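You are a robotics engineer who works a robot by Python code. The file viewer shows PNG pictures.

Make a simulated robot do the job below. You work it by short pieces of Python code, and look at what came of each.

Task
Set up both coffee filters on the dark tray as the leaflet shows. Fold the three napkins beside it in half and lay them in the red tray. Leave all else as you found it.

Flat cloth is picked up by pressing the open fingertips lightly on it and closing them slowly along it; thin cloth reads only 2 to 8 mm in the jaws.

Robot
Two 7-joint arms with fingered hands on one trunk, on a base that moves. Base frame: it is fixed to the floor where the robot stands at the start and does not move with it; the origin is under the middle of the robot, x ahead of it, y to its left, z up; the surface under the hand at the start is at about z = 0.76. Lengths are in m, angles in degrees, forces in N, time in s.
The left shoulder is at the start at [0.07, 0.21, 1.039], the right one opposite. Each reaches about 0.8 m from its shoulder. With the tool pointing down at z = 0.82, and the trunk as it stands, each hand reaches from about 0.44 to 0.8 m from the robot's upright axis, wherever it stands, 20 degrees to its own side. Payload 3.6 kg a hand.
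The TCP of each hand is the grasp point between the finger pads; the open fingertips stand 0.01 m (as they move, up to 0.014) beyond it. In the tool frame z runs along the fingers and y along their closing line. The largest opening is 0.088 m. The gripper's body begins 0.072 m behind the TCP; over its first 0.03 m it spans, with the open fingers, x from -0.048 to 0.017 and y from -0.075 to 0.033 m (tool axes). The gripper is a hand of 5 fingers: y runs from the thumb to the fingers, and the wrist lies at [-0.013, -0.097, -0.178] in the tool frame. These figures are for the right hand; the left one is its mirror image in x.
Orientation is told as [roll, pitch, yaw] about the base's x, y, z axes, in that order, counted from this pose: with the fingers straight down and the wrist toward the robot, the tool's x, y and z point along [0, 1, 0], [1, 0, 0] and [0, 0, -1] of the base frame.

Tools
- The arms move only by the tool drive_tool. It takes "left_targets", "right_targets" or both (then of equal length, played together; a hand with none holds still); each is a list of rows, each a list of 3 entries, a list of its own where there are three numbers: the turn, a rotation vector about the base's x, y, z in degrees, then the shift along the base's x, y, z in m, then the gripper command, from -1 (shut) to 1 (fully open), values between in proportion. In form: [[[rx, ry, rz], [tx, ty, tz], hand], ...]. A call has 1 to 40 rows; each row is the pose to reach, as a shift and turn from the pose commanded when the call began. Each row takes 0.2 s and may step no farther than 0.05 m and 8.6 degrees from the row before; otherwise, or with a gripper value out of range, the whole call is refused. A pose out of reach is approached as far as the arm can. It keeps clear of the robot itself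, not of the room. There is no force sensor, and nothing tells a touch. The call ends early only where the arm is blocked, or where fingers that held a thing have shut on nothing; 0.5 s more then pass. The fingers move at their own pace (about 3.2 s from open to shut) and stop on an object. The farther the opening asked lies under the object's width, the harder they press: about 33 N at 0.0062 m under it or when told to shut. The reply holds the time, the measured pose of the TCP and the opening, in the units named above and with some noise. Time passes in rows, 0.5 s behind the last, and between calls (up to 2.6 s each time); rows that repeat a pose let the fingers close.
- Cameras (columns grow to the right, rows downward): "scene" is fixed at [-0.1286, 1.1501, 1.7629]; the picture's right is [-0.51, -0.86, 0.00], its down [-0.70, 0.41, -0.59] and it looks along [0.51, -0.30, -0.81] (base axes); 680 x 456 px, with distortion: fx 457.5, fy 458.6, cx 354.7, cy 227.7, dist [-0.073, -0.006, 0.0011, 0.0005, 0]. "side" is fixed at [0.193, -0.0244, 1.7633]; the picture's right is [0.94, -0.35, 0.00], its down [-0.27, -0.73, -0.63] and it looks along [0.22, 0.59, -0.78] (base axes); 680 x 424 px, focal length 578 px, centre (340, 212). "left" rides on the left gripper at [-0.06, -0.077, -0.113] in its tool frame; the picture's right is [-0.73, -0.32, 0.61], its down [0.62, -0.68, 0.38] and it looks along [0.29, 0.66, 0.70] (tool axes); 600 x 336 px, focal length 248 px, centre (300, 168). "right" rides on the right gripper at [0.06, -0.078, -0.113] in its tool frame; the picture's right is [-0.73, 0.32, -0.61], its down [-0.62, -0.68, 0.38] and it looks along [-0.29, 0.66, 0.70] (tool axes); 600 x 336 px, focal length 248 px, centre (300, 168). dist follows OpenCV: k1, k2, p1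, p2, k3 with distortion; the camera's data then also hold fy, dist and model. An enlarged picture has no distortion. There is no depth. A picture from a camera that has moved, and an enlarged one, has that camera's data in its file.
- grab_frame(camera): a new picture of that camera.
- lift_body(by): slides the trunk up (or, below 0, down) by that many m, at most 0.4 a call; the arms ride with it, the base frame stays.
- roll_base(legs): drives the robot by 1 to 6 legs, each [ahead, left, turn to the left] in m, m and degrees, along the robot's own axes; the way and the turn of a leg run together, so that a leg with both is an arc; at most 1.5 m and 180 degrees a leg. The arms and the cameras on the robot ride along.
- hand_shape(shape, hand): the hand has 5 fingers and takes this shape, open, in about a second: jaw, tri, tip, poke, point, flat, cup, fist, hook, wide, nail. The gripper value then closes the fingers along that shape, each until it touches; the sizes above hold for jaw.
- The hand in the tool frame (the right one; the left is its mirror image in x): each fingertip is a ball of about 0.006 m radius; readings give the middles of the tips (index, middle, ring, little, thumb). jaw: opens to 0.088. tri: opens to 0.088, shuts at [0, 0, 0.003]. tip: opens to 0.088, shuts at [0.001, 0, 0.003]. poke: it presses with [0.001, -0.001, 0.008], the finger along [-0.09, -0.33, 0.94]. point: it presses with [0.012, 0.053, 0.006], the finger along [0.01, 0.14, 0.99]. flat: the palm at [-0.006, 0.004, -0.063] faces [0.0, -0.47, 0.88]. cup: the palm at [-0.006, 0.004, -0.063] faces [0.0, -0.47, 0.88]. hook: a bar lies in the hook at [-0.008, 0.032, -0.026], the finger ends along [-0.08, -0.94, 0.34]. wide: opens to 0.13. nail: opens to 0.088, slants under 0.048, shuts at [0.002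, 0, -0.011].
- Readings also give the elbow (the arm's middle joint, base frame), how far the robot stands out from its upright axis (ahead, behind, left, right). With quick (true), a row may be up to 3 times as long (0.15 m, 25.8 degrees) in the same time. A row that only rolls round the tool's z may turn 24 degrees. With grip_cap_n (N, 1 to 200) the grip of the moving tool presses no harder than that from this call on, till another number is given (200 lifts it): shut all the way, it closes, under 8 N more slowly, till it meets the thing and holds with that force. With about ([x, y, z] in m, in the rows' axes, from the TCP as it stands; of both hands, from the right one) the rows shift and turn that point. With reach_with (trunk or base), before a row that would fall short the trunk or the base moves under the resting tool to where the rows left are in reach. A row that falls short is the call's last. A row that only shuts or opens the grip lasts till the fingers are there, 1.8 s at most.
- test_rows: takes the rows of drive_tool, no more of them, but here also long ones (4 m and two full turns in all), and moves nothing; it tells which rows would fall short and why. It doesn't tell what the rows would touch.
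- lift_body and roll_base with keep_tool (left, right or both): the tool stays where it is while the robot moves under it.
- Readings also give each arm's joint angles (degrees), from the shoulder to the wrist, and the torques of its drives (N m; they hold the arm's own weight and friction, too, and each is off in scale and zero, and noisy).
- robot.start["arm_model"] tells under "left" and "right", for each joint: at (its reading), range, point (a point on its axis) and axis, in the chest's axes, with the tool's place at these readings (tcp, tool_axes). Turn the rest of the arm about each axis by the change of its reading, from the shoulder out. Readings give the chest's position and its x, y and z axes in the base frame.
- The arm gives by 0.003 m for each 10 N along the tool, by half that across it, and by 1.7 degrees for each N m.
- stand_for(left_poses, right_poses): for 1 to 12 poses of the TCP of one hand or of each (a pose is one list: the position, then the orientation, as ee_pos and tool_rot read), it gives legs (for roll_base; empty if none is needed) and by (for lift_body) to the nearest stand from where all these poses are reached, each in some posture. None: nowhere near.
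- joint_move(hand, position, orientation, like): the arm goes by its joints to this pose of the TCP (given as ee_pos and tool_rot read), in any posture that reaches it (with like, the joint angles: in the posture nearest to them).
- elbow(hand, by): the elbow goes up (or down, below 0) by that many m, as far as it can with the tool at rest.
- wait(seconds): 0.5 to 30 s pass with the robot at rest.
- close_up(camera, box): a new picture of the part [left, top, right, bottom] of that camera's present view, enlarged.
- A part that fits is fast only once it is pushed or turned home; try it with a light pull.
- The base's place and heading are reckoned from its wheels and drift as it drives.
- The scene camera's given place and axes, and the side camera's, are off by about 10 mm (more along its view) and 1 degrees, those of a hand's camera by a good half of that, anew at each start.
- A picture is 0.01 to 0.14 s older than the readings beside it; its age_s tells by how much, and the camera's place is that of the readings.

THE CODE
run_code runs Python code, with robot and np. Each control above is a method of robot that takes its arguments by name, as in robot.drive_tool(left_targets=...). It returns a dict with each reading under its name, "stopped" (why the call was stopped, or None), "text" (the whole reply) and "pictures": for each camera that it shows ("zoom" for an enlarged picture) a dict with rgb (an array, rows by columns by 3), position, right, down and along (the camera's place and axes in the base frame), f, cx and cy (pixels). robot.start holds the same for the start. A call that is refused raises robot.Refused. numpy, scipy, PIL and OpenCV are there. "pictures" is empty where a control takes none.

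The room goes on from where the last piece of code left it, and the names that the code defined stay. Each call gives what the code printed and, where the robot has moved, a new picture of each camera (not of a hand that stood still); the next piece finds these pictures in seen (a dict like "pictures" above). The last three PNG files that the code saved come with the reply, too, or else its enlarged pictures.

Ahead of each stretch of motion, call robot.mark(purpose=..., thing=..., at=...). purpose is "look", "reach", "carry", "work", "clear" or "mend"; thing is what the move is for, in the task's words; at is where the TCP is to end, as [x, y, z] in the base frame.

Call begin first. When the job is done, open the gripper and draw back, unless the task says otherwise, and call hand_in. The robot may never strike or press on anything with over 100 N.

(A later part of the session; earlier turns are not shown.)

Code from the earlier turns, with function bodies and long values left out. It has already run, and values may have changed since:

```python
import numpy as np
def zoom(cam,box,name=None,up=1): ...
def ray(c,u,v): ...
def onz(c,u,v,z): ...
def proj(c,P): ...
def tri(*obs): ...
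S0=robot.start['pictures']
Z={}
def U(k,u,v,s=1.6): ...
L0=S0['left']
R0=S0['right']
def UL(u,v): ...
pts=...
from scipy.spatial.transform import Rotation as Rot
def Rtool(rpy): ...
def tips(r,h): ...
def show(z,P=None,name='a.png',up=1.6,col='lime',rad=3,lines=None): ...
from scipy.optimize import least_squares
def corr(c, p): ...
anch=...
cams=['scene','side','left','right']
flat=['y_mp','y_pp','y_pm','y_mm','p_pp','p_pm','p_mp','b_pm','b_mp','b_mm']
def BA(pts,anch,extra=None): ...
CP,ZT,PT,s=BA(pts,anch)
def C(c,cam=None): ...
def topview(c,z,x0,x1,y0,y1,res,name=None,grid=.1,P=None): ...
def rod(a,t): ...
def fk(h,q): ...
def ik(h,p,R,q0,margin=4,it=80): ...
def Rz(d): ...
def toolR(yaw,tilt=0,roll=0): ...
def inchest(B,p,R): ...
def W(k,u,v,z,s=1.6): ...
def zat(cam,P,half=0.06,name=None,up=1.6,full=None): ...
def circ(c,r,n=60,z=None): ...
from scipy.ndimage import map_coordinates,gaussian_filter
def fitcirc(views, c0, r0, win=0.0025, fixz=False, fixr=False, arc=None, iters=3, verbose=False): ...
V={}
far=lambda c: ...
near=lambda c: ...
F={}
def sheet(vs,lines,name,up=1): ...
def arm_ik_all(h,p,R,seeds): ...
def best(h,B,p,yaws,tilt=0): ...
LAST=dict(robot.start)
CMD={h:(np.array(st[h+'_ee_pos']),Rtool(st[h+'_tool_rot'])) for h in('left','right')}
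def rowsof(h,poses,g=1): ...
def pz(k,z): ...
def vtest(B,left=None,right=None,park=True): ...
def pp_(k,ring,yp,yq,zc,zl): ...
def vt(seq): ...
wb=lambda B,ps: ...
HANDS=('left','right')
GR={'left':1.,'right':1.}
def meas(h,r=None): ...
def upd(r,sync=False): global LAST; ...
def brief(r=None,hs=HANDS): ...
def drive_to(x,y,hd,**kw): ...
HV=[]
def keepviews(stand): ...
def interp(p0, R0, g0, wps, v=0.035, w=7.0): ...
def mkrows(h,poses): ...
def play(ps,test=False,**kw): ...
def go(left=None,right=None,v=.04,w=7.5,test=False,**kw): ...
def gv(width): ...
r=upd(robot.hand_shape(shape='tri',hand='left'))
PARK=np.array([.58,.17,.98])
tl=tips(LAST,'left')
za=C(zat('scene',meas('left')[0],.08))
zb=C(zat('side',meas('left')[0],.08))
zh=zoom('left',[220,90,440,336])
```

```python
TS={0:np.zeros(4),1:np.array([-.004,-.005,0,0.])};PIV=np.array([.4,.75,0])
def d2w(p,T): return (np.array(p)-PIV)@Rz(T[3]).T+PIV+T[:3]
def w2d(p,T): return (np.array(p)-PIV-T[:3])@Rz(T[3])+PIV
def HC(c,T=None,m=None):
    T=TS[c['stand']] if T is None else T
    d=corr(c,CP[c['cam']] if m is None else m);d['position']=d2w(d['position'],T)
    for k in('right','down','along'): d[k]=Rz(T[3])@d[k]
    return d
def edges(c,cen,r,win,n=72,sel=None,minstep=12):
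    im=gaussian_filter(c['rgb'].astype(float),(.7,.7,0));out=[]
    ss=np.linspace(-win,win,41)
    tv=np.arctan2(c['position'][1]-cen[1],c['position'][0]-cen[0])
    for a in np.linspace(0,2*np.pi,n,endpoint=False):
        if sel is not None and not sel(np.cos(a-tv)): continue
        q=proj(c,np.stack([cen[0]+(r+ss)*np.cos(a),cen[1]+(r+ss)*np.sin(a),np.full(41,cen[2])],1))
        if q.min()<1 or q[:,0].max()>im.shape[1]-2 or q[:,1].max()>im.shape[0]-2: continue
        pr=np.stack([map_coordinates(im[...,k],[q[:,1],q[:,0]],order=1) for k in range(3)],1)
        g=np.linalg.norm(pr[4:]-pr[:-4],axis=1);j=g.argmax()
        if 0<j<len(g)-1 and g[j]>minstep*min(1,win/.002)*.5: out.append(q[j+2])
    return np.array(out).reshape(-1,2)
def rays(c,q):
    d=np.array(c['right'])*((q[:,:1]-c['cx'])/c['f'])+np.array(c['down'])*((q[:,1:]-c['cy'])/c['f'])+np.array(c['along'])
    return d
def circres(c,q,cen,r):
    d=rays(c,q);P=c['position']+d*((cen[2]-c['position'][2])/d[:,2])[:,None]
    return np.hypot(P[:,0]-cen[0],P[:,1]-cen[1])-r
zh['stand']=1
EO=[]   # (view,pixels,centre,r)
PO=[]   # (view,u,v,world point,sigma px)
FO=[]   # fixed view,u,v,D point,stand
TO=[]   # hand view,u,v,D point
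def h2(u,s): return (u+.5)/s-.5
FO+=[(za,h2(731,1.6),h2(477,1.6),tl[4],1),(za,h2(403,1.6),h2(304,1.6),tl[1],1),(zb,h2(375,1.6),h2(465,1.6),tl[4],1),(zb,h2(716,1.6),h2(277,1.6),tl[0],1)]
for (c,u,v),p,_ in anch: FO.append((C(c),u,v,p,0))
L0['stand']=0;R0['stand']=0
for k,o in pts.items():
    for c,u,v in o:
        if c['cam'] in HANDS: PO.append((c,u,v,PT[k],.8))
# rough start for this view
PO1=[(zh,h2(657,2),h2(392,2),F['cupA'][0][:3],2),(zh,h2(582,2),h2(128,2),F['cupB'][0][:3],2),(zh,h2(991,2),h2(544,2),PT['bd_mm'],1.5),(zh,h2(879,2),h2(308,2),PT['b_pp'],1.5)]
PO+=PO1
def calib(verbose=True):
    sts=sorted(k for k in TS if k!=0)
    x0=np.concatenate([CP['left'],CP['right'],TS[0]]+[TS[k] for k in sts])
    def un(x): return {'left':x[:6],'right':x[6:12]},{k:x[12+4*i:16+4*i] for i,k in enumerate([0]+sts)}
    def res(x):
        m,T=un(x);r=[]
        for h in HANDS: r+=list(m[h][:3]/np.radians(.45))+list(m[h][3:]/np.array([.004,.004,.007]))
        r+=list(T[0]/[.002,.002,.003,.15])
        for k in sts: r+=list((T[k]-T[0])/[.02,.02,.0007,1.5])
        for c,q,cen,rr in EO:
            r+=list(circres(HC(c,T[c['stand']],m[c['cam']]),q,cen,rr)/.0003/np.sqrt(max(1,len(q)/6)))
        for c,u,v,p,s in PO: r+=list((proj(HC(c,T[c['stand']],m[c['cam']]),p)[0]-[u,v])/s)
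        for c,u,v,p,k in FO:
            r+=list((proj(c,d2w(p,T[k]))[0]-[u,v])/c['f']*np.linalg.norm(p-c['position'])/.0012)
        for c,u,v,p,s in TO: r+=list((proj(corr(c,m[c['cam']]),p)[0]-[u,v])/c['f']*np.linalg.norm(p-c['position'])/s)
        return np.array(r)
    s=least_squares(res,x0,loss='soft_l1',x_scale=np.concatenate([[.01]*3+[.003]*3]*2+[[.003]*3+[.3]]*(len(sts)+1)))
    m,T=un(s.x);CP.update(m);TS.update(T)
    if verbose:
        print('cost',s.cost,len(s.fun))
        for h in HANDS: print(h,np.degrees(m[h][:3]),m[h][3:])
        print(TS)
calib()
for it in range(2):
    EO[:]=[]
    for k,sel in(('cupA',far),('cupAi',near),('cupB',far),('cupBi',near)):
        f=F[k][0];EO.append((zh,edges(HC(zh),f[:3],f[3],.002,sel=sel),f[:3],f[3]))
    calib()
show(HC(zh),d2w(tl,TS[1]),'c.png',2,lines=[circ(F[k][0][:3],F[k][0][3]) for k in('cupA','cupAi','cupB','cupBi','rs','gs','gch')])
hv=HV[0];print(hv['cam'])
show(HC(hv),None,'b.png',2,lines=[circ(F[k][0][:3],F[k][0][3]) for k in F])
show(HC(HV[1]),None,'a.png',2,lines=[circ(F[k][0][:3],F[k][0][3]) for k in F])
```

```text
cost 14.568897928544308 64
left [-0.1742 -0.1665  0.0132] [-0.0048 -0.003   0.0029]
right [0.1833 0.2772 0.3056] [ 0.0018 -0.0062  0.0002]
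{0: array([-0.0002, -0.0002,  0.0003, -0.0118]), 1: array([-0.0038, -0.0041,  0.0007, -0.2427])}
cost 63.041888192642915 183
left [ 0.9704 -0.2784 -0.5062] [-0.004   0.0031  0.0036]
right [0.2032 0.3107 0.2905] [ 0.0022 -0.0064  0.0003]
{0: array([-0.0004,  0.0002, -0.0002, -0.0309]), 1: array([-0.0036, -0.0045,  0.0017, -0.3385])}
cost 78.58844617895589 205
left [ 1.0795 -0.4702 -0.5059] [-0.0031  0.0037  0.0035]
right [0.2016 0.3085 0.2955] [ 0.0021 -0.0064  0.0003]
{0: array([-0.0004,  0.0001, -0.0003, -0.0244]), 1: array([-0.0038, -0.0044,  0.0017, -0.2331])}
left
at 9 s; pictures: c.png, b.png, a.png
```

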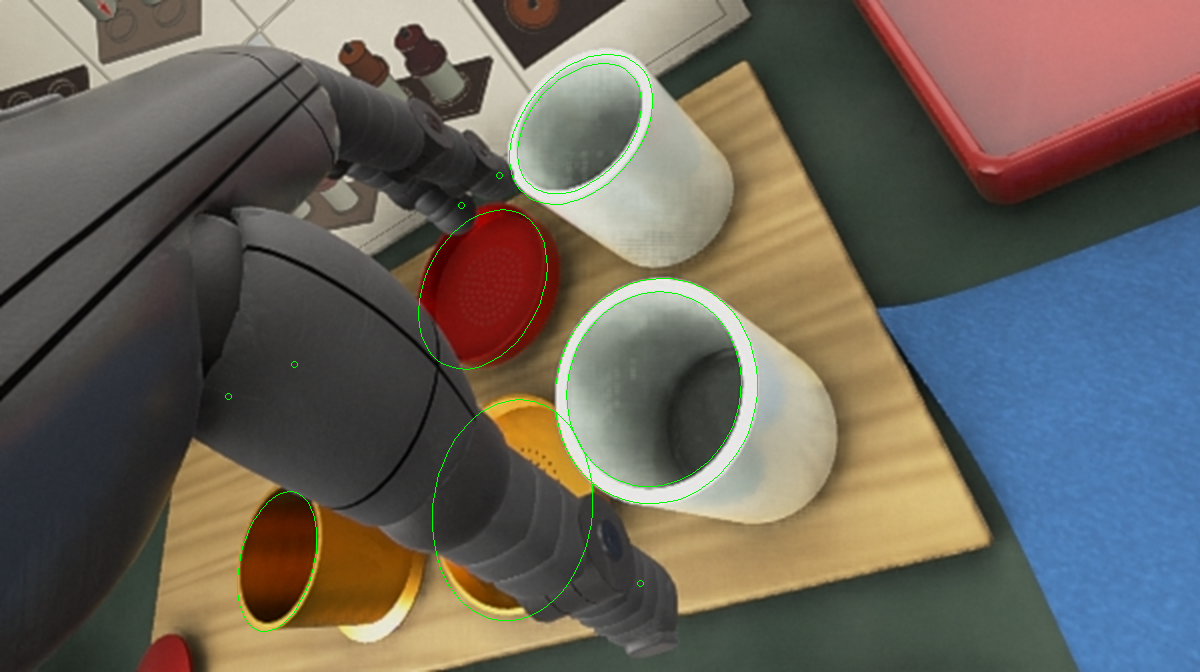

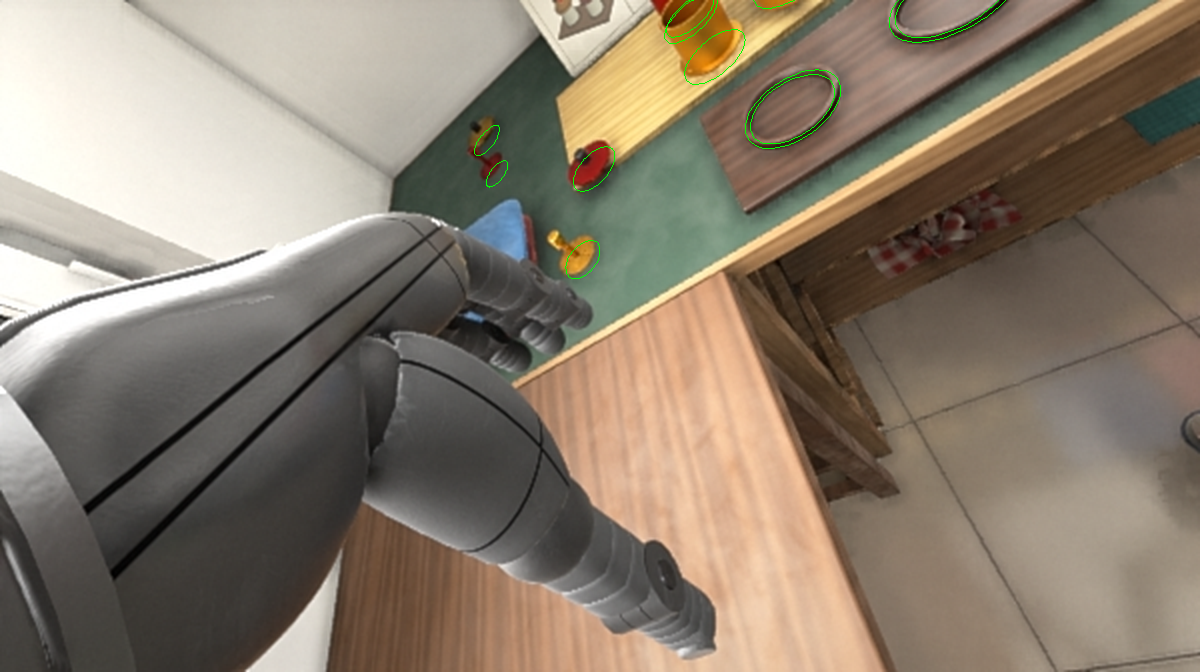

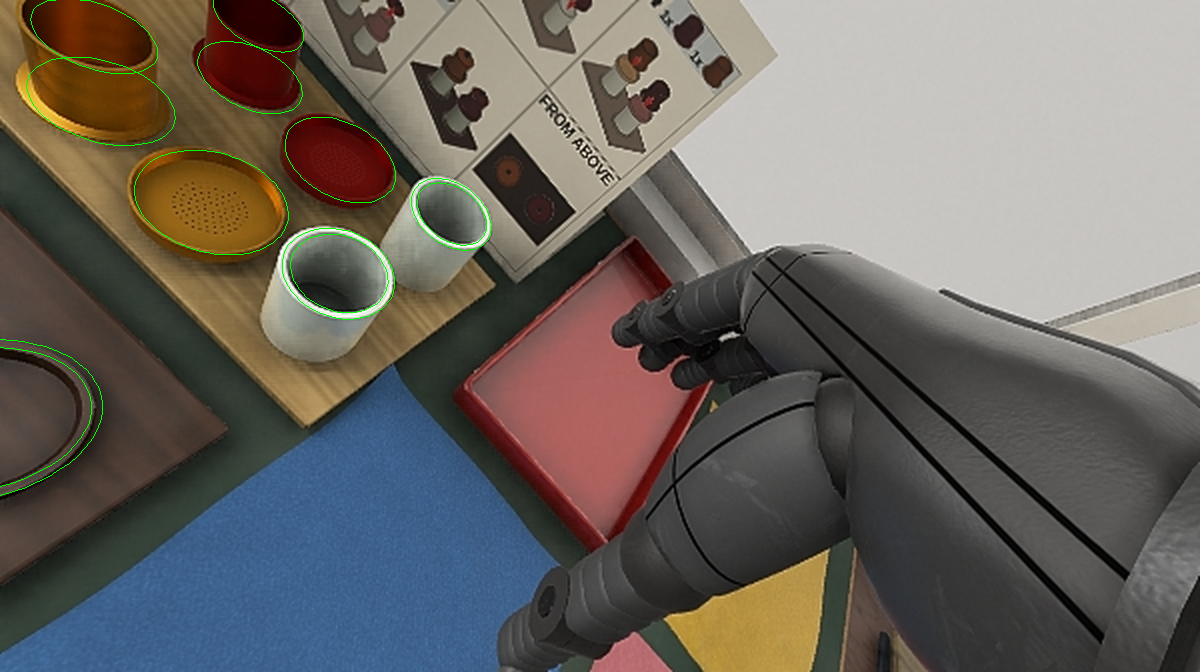

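```python
for k in Z:
    if 'cam' not in Z[k]: Z[k]['cam']='scene' if k.startswith('sc') else 'side'
def O2(c,u,v,s=2): return (c,h2(u,s),h2(v,s))
lv,rv,lv2,rv2=HV[:4]
pts['bd_mm']+=[O2(zh,991,544),O2(rv,305,424)]
pts['b_pp']+=[O2(zh,879,308),O2(rv,396,364)]
pts['bd_pm']=[O2(zh,747,62),O2(rv,495,286),U('sd1',879,491)]
pts['rs_c']+=[O2(zh,491,286),O2(rv,338,162)]
pts['gs_c']+=[O2(rv,210,209)]
pts['dt_pm']+=[O2(rv,228,427)]
pts['dt_pp']+=[O2(lv,700,117)];pts['dt_mp']+=[O2(lv,747,209)];pts['bd_pp']+=[O2(lv,556,99)]
pts['gpr_top']+=[O2(lv,553,236)]
for k,uv in dict(y_mp=(98,117),y_pp=(249,88),y_pm=(319,198),y_mm=(210,293),p_pp=(75,126),p_pm=(193,315),b_pm=(55,113)).items(): pts[k].append((rv2,*uv))
pts['cupA_top']+=[O2(zh,656,388),O2(rv,337,272)];pts['cupB_top']+=[O2(zh,582,127),O2(rv,450,212)]
pts['gch_top']+=[O2(zh,281,558)]
PT['bd_pm']=np.array([.625,.652,.774])
RAW={}
def raw(c):
    # undo the correction of a corrected fixed view
    d=dict(c);d.update({k:S0[c['cam']][k] for k in('position','right','down','along')});return d
FO=[(raw(c),u,v,p,k) for c,u,v,p,k in FO]
PT0=dict(PT);CP0=dict(CP)
def BA2():
    keys=list(pts);sts=sorted(k for k in TS if k!=0)
    x0=np.concatenate([CP[c] for c in cams]+[[ZT]]+[TS[k] for k in sts]+[PT[k] for k in keys]);n1=25+4*len(sts)
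    def un(x):
        T={k:x[25+4*i:29+4*i] for i,k in enumerate(sts)};T[0]=np.zeros(4)
        return {c:x[6*i:6*i+6] for i,c in enumerate(cams)},x[24],T,dict(zip(keys,x[n1:].reshape(-1,3)))
    def res(x):
        cp,zt,T,P=un(x);r=[];cache={}
        for c in cams:
            s=1 if c in('scene','side') else .6
            r+=list(cp[c][:3]/np.radians(.7*s))+list(cp[c][3:]/(np.array([.007,.007,.014])*s))
        for k in sts: r+=list(T[k]/[.02,.02,.0005,1.5])
        def cc(c):
            if id(c) not in cache: cache[id(c)]=HC(c,T[c['stand']],cp[c['cam']]) if c['cam'] in HANDS else corr(c,cp[c['cam']])
            return cache[id(c)]
        for k in keys:
            for c,u,v in pts[k]:
                base={'scene':457.5,'side':578.2}.get(c['cam'],248.3)
                r+=list((proj(cc(c),P[k])[0]-[u,v])*base/c['f']/(.3 if c['cam'] in('scene','side') else .8))
            if k in flat: r.append((P[k][2]-zt-0.001)/.001)
        for c,u,v,p,k in FO: r+=list((proj(cc(c),d2w(p,T[k]))[0]-[u,v])/c['f']*np.linalg.norm(p-c['position'])/.0012)
        for c,u,v,p,s in TO: r+=list((proj(corr(c,cp[c['cam']]),p)[0]-[u,v])/c['f']*np.linalg.norm(p-c['position'])/s)
        for a,b in [('dt_pm','dt_mp'),('dt_mm','dt_pp'),('dt_pm','dt_pp'),('bd_mm','bd_pp'),('bd_mm','bd_pm'),('cupA_top','cupB_top'),('gch_top','rch_top'),('rt_mp','rt_pm'),('rpr_top','gpr_top')]:
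            r.append((P[a][2]-P[b][2])/.001)
        return np.array(r)
    s=least_squares(res,x0,loss='soft_l1',x_scale='jac',max_nfev=40)
    return un(s.x),s
CP['left']=np.array([*np.radians([-.17,-.17,0]),-.0048,-.003,.003]);TS[1]=np.array([-.0038,-.0041,0,-.2])
(cp,zt,T,P),s=BA2();print(s.cost,len(s.fun),zt,T)
for c in cams: print(c,np.degrees(cp[c][:3]),cp[c][3:])
for k in P: print(k,P[k],P[k]-PT0[k])
CP.update(cp);TS.update(T);PT.update(P);ZT=zt
for k in V: V[k]=[C(raw(v)) for v in V[k]]
SPEC=[('cupA','cups',far),('cupB','cups',far),('cupAi','cups',near),('cupBi','cups',near),('gs','sau',far),('rs','sau',far),('gch','ch',near),('gfl','ch',near),('rfl','ch',near),('ringR','ring',far),('ringL','ring',far),('ringRi','ring',near),('ringLi','ring',near),('gpr','near',None),('rlid','near',None),('rpr','far',None),('glid','far',None)]
dz=PT['cupA_top']-PT0['cupA_top']
for n,v,arc in SPEC:
    F[n]=fitcirc(V[v],F[n][0][:3]+dz,F[n][0][3],arc=arc,win=.002);print(n,F[n])
F['rch']=(np.array([*F['rfl'][0][:2],F['gch'][0][2],.0256]),)
tl=tips(LAST,'left')
ln=[circ(F[k][0][:3],F[k][0][3]) for k in F]
show(HC(zh),d2w(tl,TS[1]),'c.png',2,lines=ln);show(HC(HV[0]),None,'b.png',2,lines=ln);show(HC(HV[1]),None,'a.png',2,lines=ln)
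```

```text
45.8745042953806 259 0.7615626511372483 {1: array([-0.0009, -0.0011, -0.    , -0.1276]), 0: array([0., 0., 0., 0.])}
scene [-0.9483 -0.4479 -0.3381] [-0.0066  0.0029  0.0023]
side [ 0.0855 -0.2667 -0.241 ] [0.002 0.002 0.001]
left [-0.4524 -0.1065  0.129 ] [-0.0051 -0.0036  0.003 ]
right [0.2719 0.0897 0.6284] [ 0.0046 -0.0043  0.0038]
y_mp [0.5634 0.3783 0.7626] [ 0.0045 -0.0003 -0.004 ]
y_pp [0.8114 0.4059 0.7618] [ 0.0075 -0.     -0.0041]
y_pm [0.8352 0.1555 0.7627] [ 0.0076 -0.003  -0.0042]
y_mm [0.5891 0.1281 0.7621] [ 0.0044 -0.0026 -0.0041]
p_pp [0.5388 0.3709 0.7624] [ 0.0046 -0.0005 -0.0044]
p_pm [0.5634 0.1199 0.7625] [ 0.0041 -0.0032 -0.0041]
p_mp [0.2904 0.3434 0.763 ] [ 0.0014 -0.0007 -0.0038]
b_pm [0.5284 0.3895 0.7623] [ 0.004  -0.0001 -0.0042]
b_mp [0.2559 0.6112 0.7634] [ 0.001   0.0025 -0.0036]
b_mm [0.2822 0.3613 0.763 ] [ 0.0014 -0.0005 -0.0038]
b_pp [0.5018 0.6352 0.7728] [ 0.0056  0.005  -0.0046]
dt_pm [0.3958 0.6513 0.7723] [ 0.0027  0.003  -0.0029]
dt_mm [0.2594 0.6328 0.772 ] [ 0.0009  0.0025 -0.003 ]
dt_mp [0.226  0.888  0.7723] [ 0.0007  0.0053 -0.0027]
dt_pp [0.362  0.9061 0.7722] [ 0.0022  0.0056 -0.0028]
bd_mm [0.4302 0.6298 0.7707] [ 0.0025  0.0033 -0.0027]
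bd_pp [0.5707 1.0891 0.771 ] [ 0.0046  0.0079 -0.0026]
glid_top [0.6435 1.2538 0.7885] [ 0.0055  0.0097 -0.0021]
rlid_top [0.3919 1.0365 0.7984] [ 0.0025  0.0071 -0.0022]
rpr_top [0.5453 1.226  0.8055] [ 0.0044  0.0093 -0.0019]
gpr_top [0.2851 1.0692 0.8055] [ 0.0013  0.0074 -0.002 ]
cupA_top [0.4725 0.6894 0.8455] [ 0.0033  0.0028 -0.0026]
cupB_top [0.5713 0.7023 0.8456] [ 0.0045  0.0031 -0.0026]
gch_top [0.4477 0.8778 0.8272] [ 0.0027  0.0053 -0.0019]
rch_top [0.5473 0.8904 0.8273] [ 0.0042  0.0053 -0.002 ]
gs_c [0.4605 0.784  0.7809] [ 0.0031  0.0043 -0.0029]
rs_c [0.5591 0.7965 0.7825] [ 0.0046  0.0044 -0.0028]
ringR [0.3188 0.7079 0.78  ] [ 0.0016  0.0034 -0.003 ]
ringL [0.3029 0.8311 0.781 ] [ 0.0015  0.0048 -0.0027]
rt_mp [0.5293 0.5925 0.7916] [ 0.0041  0.0021 -0.0032]
rt_mm [0.5494 0.4092 0.7877] [ 0.0043  0.     -0.0035]
rt_pm [0.851  0.4431 0.7917] [ 0.0077  0.0004 -0.0034]
bd_pm [0.627  0.6544 0.7707] [ 0.002   0.0024 -0.0033]
cupA (array([0.4726, 0.6895, 0.8461, 0.031 ]), 0.07725895976341823, 99)
cupB (array([0.5717, 0.7021, 0.8461, 0.031 ]), 0.0767477062540746, 99)
cupAi (array([0.4727, 0.6894, 0.846 , 0.0268]), 0.07899584265032462, 92)
cupBi (array([0.5718, 0.7021, 0.8462, 0.0269]), 0.0770384869615108, 95)
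gs (array([0.4598, 0.7826, 0.792 , 0.0385]), 0.131010643758641, 88)
rs (array([0.5595, 0.7963, 0.7906, 0.0401]), 0.16585766484402548, 93)
gch (array([0.4493, 0.8774, 0.8252, 0.0258]), 0.08803446145159294, 85)
gfl (array([0.4481, 0.8778, 0.7747, 0.0342]), 0.14177365635348327, 94)
rfl (array([0.5472, 0.8905, 0.7733, 0.0343]), 0.12683875525557747, 89)
ringR (array([0.3187, 0.7082, 0.7817, 0.039 ]), 0.13947200546355482, 96)
ringL (array([0.3045, 0.83  , 0.7789, 0.039 ]), 0.09941010004983764, 77)
ringRi (array([0.3189, 0.708 , 0.7815, 0.0348]), 0.15167657990879796, 95)
ringLi (array([0.3029, 0.8311, 0.7817, 0.0347]), 0.16471171112718286, 94)
gpr (array([0.2859, 1.066 , 0.7643, 0.0227]), 0.33336496178601804, 114)
rlid (array([0.3921, 1.034 , 0.7808, 0.0293]), 0.37591822250078455, 97)
rpr (array([0.5441, 1.2208, 0.7651, 0.0227]), 0.33410972378835124, 121)
glid (array([0.6429, 1.248 , 0.7689, 0.0292]), 0.39688280251239105, 103)
at 9 s; pictures: c.png, b.png, a.png
```

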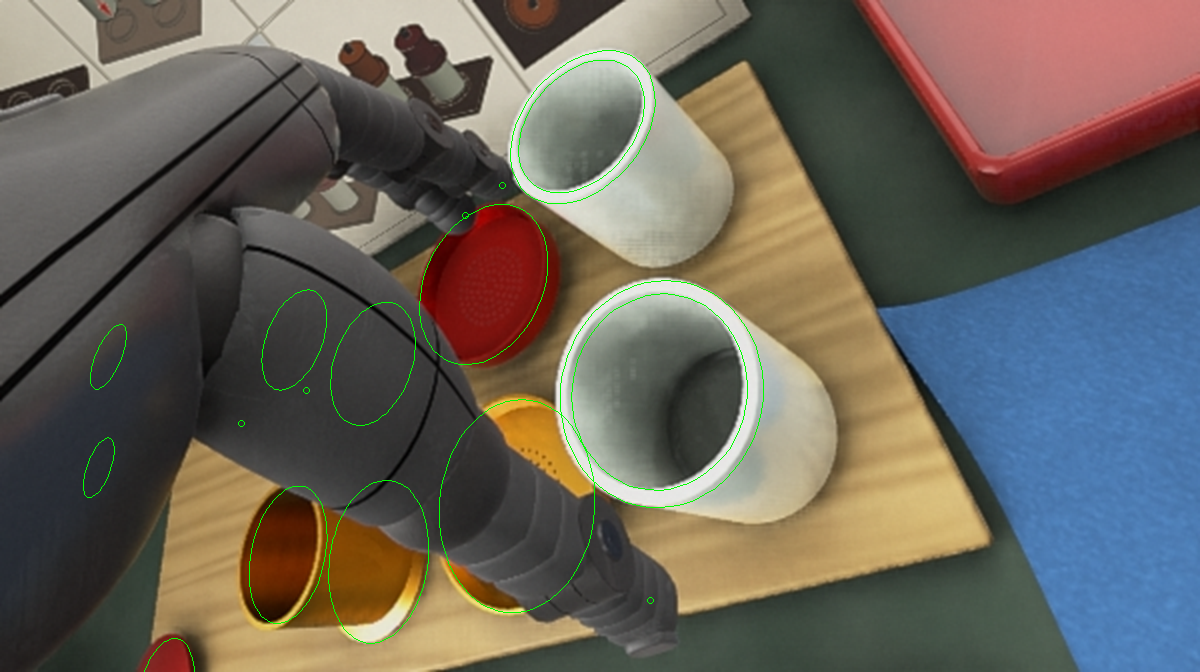

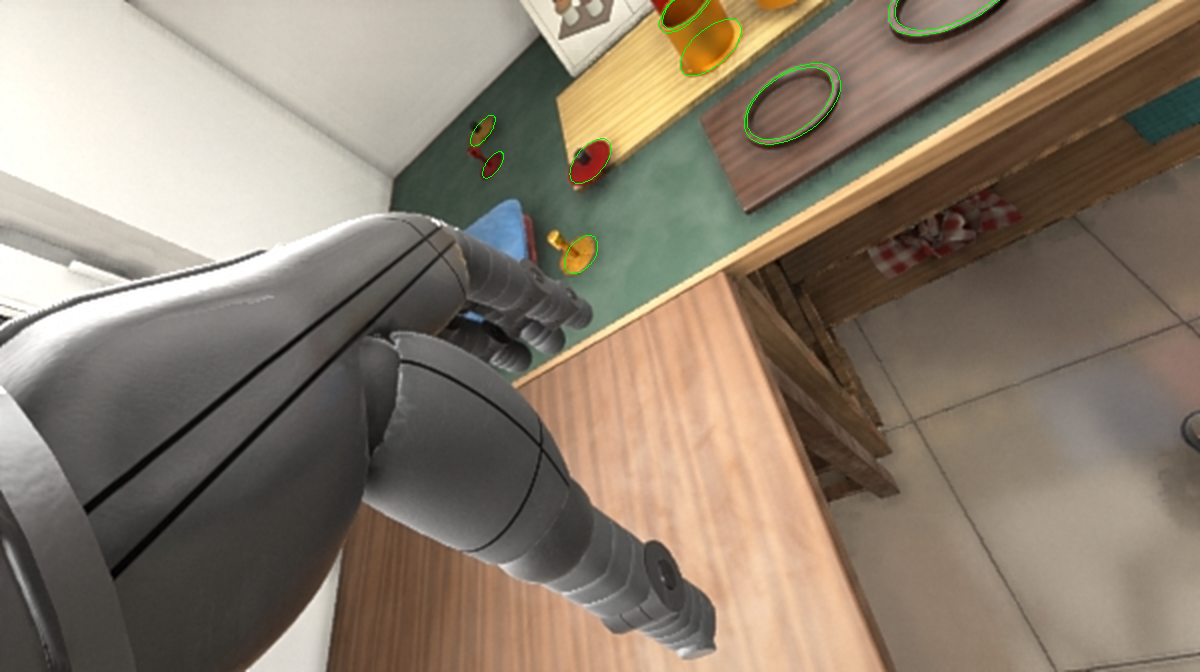

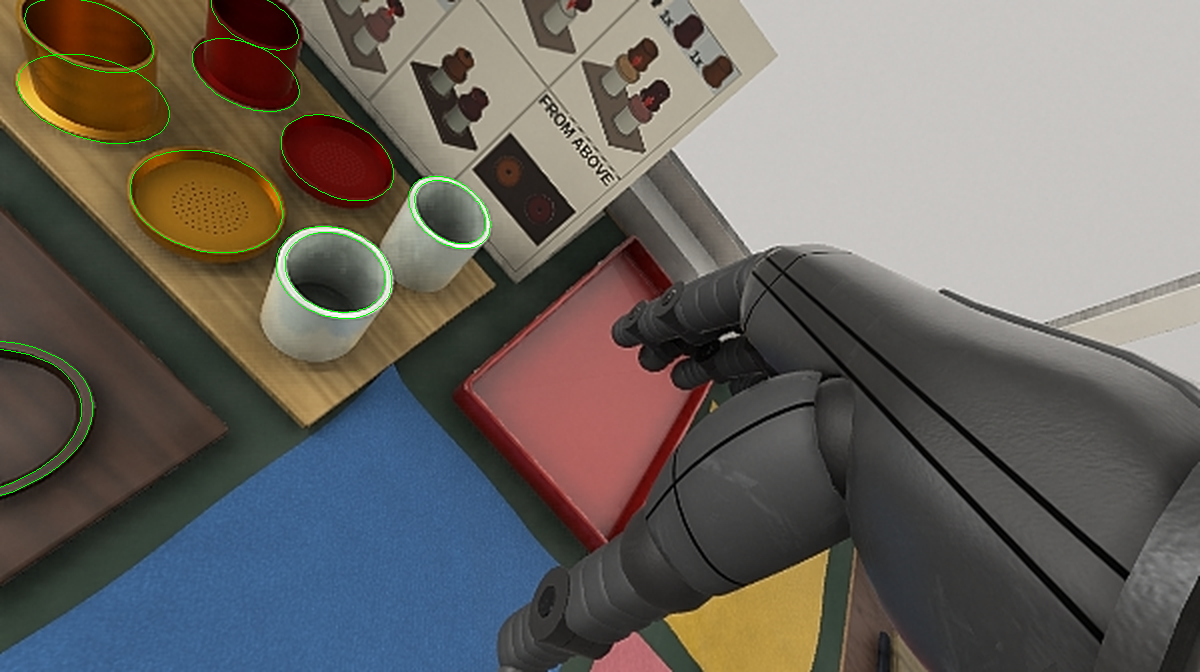

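```python
init=dict(gs=[*PT['gs_c'][:2],.791,.0399],gch=[*PT['gch_top'],.0259],ringL=[.3029,.8311,.7817,.039],gpr=[*PT['gpr_top'][:2],.766,.0235],rlid=[*PT['rlid_top'][:2],.7805,.03],rpr=[*PT['rpr_top'][:2],.766,.0235],glid=[*PT['glid_top'][:2],.7707,.03])
for n,v,arc in SPEC:
    if n in init: F[n]=fitcirc(V[v],init[n][:3],init[n][3],arc=arc,win=.0015);print(n,F[n])
F['rch']=(np.array([*F['rfl'][0][:2],F['gch'][0][2],.0259]),)
ST=1
def D(x,y=None,z=None):
    p=[x,y,z] if y is not None and z is not None else ([x[0],x[1],y] if y is not None else x)
    return w2d(p,TS[ST])
RL=np.array([.3029,.8311]);RR=np.array([.3188,.7081])
cA=F['cupA'][0][:2];R20=toolR(20)
robot.mark(purpose='reach',thing='cup of the coffee filter',at=D(cA,.831).tolist())
go(left=[(D(cA,.87),R20,gv(.082)),(D(cA,.831),R20,gv(.078),.02),(D(cA,.831),R20,gv(.078)),(D(cA,.831),R20,-1)],grip_cap_n=12)
brief(hs=['left']);print(LAST['left_fingertips'])
```

```text
gs (array([0.4602, 0.7837, 0.7909, 0.04  ]), 0.1189673292628958, 92)
gch (array([0.4481, 0.8779, 0.8268, 0.0257]), 0.09441692925869599, 96)
ringL (array([0.3026, 0.8311, 0.7822, 0.039 ]), 0.17690019814570884, 95)
gpr (array([0.2852, 1.0696, 0.766 , 0.0235]), 0.08691683097846598, 135)
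rlid (array([0.3919, 1.037 , 0.7803, 0.03  ]), 0.19507862643042967, 173)
rpr (array([0.5453, 1.2267, 0.7658, 0.0235]), 0.15955683145403576, 145)
glid (array([0.6434, 1.2543, 0.7706, 0.0301]), 0.12839385691710073, 134)
t 12.0 stopped None base [0.006, 0.3221, 19.9] chest [0.0054, 0.3212, 1.1187]
  left [0.4731, 0.692, 0.8304] [-0.1, 0.0, 20.0] w 0.0565 cmd [0.4737 0.6908 0.831 ] q [69.8, 49.0, -83.7, 104.0, 42.0, -65.1, 64.2] elb [0.122, 0.814, 1.045]
[[-0.0061, 0.0337, 0.0032], [0.007, 0.0319, 0.0036], [0.0216, -0.0062, -0.0501], [0.0296, -0.0059, -0.0557], [0.0002, -0.0346, 0.0029]]
at 12 s; pictures: scene, left, side
```

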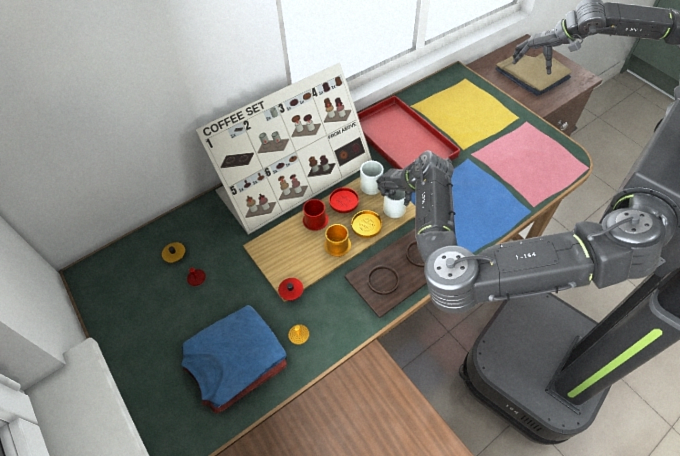

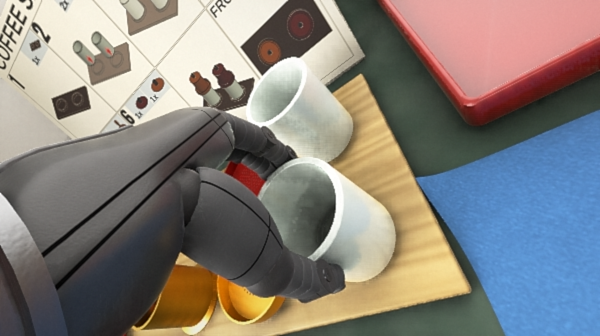

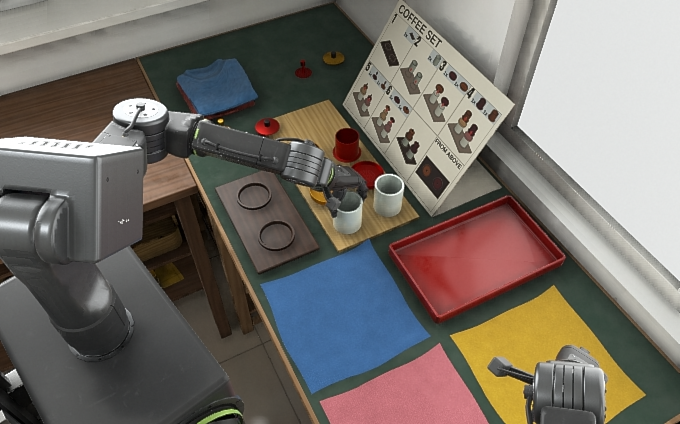

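```python
CMD['left']=(CMD['left'][0]+[-.0007,.0011,-.0008],CMD['left'][1])
robot.mark(purpose='carry',thing='cup of the coffee filter',at=D(RL,.832).tolist())
go(left=[(D(cA,.875),R20,-1,.025),(D(RL+[.02,-.015],.875),R20,-1),(D(RL,.85),R20,-1,.02)])
brief(hs=['left'])
def handzoom(h,P,half=.07):
    full=dict(robot.grab_frame(camera=h)['pictures'][h]);full['cam']=h;full['stand']=ST
    c=HC(full);u,v=proj(c,P)[0];hw=max(half*c['f']/np.dot(np.array(P)-c['position'],c['along']),30);hw=min(hw,168);hx=hw*600/336
    u=np.clip(u,hx,600-hx);v=np.clip(v,hw,336-hw)
    z=zoom(h,[u-hx,v-hw,u+hx,v+hw]);z['cam']=h;z['stand']=ST;z['tool']=meas(h);return z
def look(P,lines=None,h='left',half=.07,pts_=None):
    a=C(zat('side',P,half));b=C(zat('scene',P,half));z=handzoom(h,P,half)
    show(a,pts_,'a.png',1.6,lines=lines);show(b,pts_,'b.png',1.6,lines=lines);show(HC(z),pts_,'c.png',2,lines=lines)
    return a,b,z
tcp=d2w(meas('left')[0],TS[ST])
a,b,z=look([*RL,.82],[circ(tcp+[0,0,.0155],.031),circ(tcp+[0,0,.0155-.075],.031),circ([*RL,.7817],.0348)])
```

```text
t 14.9 stopped None base [0.006, 0.3221, 19.9] chest [0.0045, 0.3218, 1.1193]
  left [0.3034, 0.8323, 0.8502] [-0.1, 0.0, 20.0] w 0.0548 cmd [0.3037 0.832  0.85  ] q [64.8, 88.4, -82.1, 119.5, 54.1, -45.8, 46.0] elb [-0.074, 0.842, 1.107]
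at 15 s; pictures: scene, left, side, a.png, b.png, c.png
```

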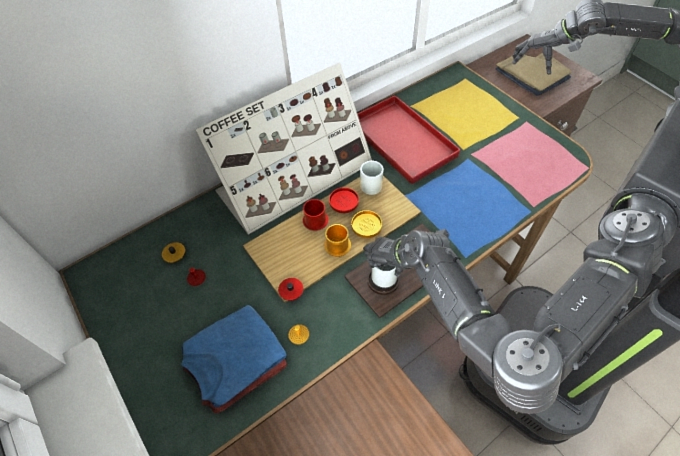

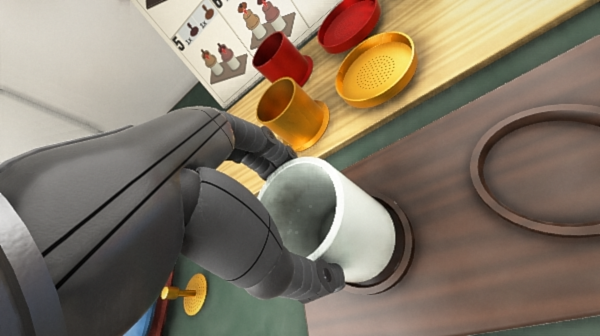

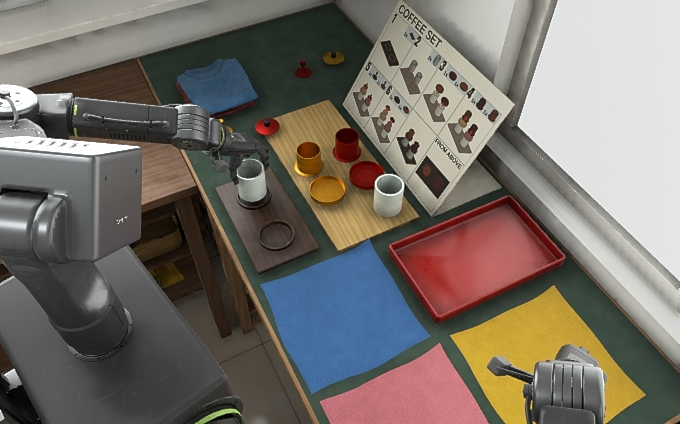

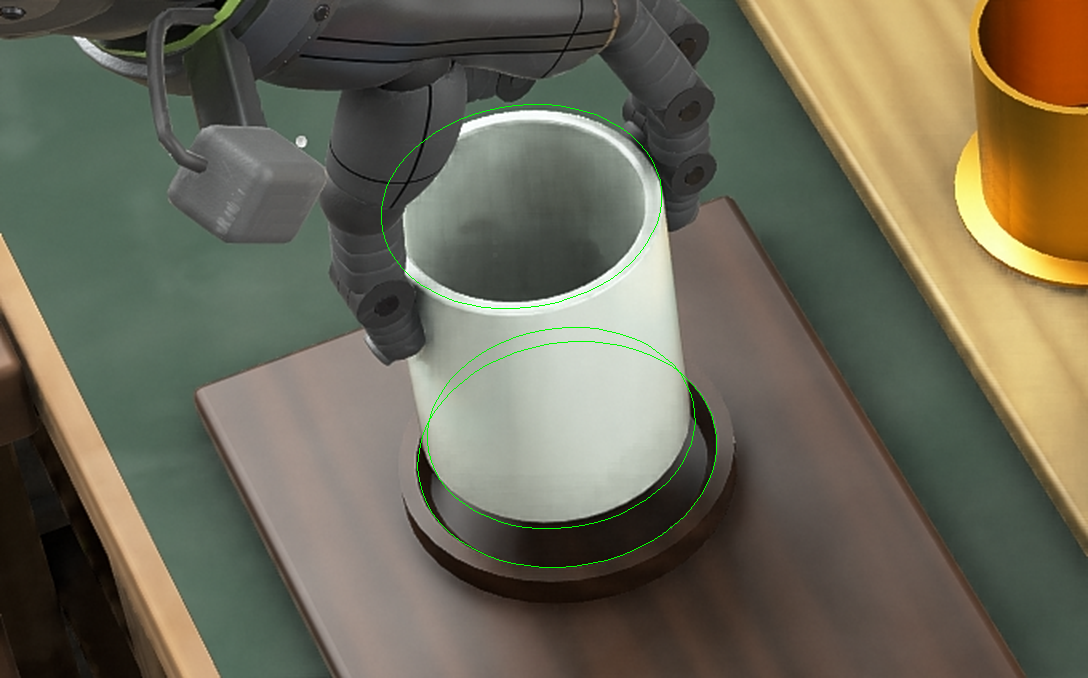

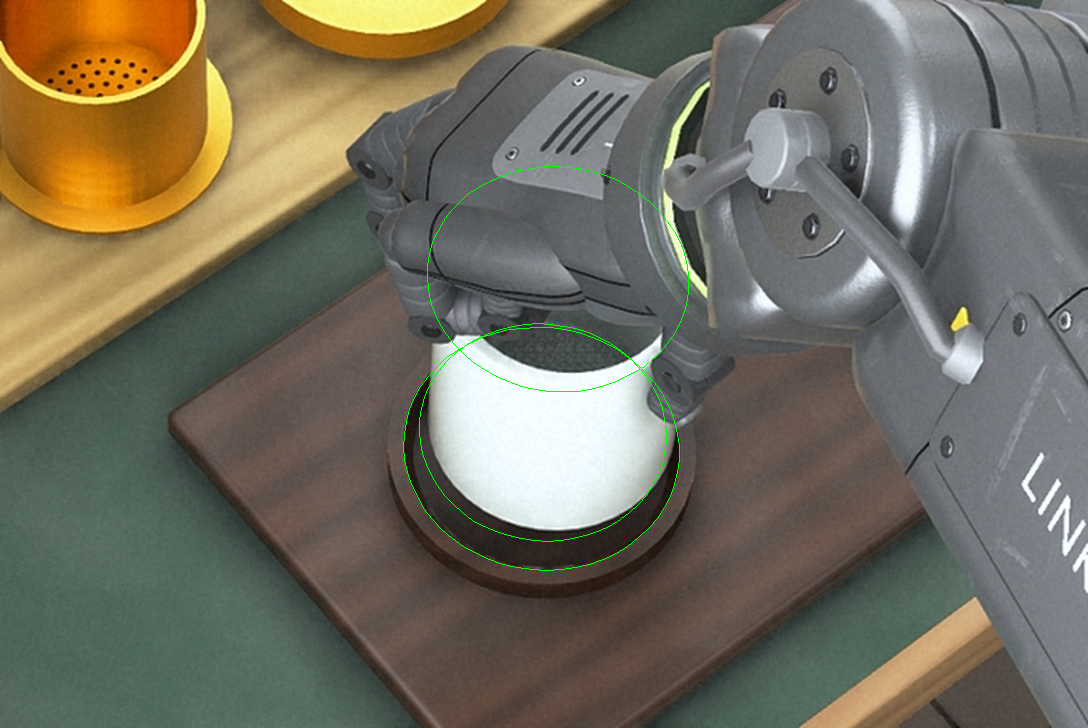

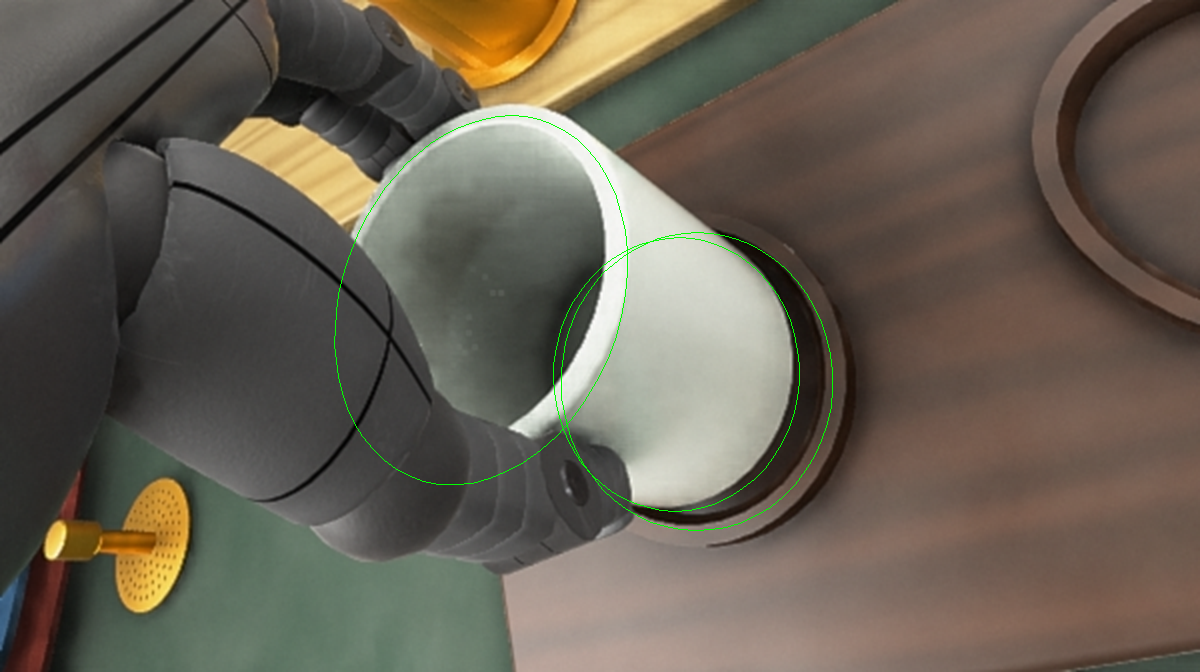

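```python
c1=fitcirc([a,b],tcp+[0,-.002,.016],.0268,arc=near,win=.002,fixr=True);print(c1,c1[0][:3]-tcp)
c2=fitcirc([HC(z)],tcp+[0,-.001,.016],.0268,arc=near,win=.002,fixr=True);print(c2,c2[0][:3]-tcp)
c3=fitcirc([HC(z)],[*RL,.7817],.0348,arc=lambda c:c>.5,win=.003,fixr=True,fixz=True);print(c3)
c4=fitcirc([HC(z)],[*RR,.7817],.0348,win=.003,fixr=True,fixz=True);print(c4,RR)
sheet([a,b],[circ(c1[0][:3],.0268),circ(c1[0][:3],.031),circ(c1[0][:3]-[0,0,.075],.031)],'a.png')
```

```text
(array([0.3024, 0.8292, 0.8657, 0.0268]), 0.08854200576358974, 90) [-0.0003 -0.0023  0.0155]
(array([0.3042, 0.8299, 0.8673, 0.0268]), 0.05942929257634483, 45) [ 0.0016 -0.0016  0.0171]
(array([0.3045, 0.8323, 0.7817, 0.0348]), 0.05640961590010207, 30)
(array([0.3202, 0.7089, 0.7817, 0.0348]), 0.06773952319268431, 30) [0.3188 0.7081]
at 15 s; pictures: a.png
```

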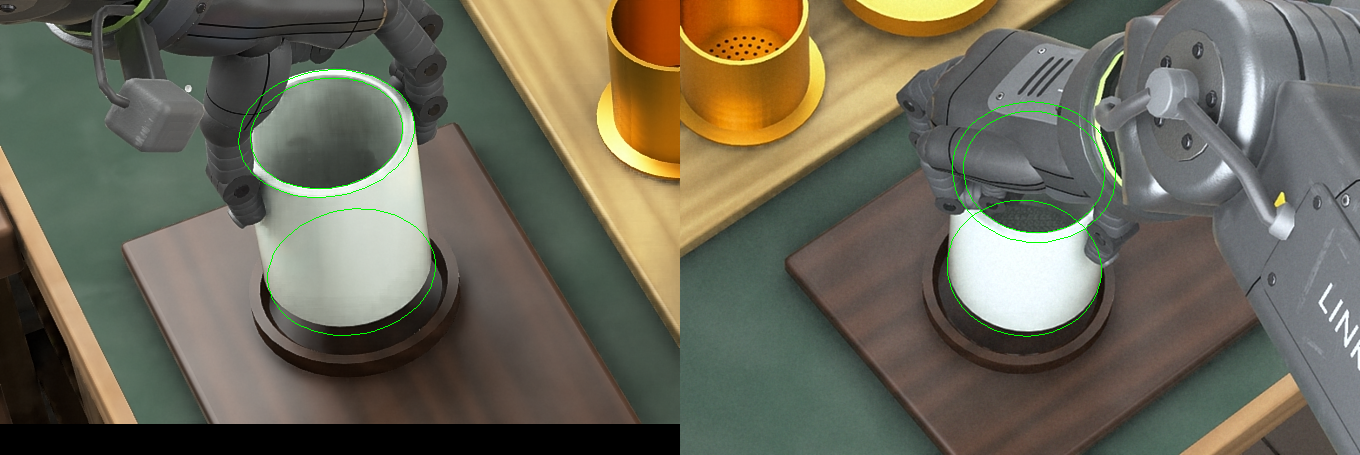

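```python
CAL=[dict(z=z,tcp=meas('left')[0],obj=c1[0][:3])]
t=RL+[.0004,.0018]
go(left=[(D(t,.841),R20,-1,.01),(D(t,.8315),R20,-1,.006),(D(t,.8315),R20,-1)])
brief(hs=['left'])
robot.mark(purpose='clear',thing='cup of the coffee filter',at=D(t,.88).tolist())
cB=F['cupB'][0][:2]
go(left=[(D(t,.8315),R20,gv(.08)),(D(t,.88),R20,gv(.082),.025)])
robot.mark(purpose='reach',thing='second cup',at=D(cB,.831).tolist())
go(left=[(D(cB+[-.04,.02],.89),R20,gv(.082)),(D(cB,.87),R20,gv(.082),.025)])
brief(hs=['left'])
a,b,z=look([*cB,.84],[circ(F['cupB'][0][:3],.031),circ(F['cupB'][0][:3],.0268)],pts_=d2w(tips(LAST,'left'),TS[1]))
print(fitcirc([HC(z)],F['cupB'][0][:3],.0268,arc=near,win=.003,fixr=True),F['cupB'][0])
```

```text
t 15.9 stopped None base [0.006, 0.3221, 19.9] chest [0.0046, 0.3218, 1.1193]
  left [0.3037, 0.8332, 0.8325] [-0.1, 0.0, 20.0] w 0.0548 cmd [0.3041 0.8338 0.8315] q [62.9, 87.4, -83.2, 118.1, 51.2, -43.6, 47.7] elb [-0.07, 0.843, 1.1031]
t 20.8 stopped None base [0.006, 0.3221, 19.9] chest [0.0058, 0.3212, 1.1195]
  left [0.573, 0.7037, 0.8699] [-0.1, 0.0, 20.0] w 0.0811 cmd [0.5727 0.7036 0.87  ] q [77.1, 33.8, -82.0, 77.6, 51.6, -62.3, 50.6] elb [0.196, 0.771, 1.063]
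(array([0.5727, 0.702 , 0.8483, 0.0268]), 0.05334748539901485, 41) [0.5717 0.7021 0.8461 0.031 ]
at 21 s; pictures: scene, left, side, a.png, b.png, c.png
```

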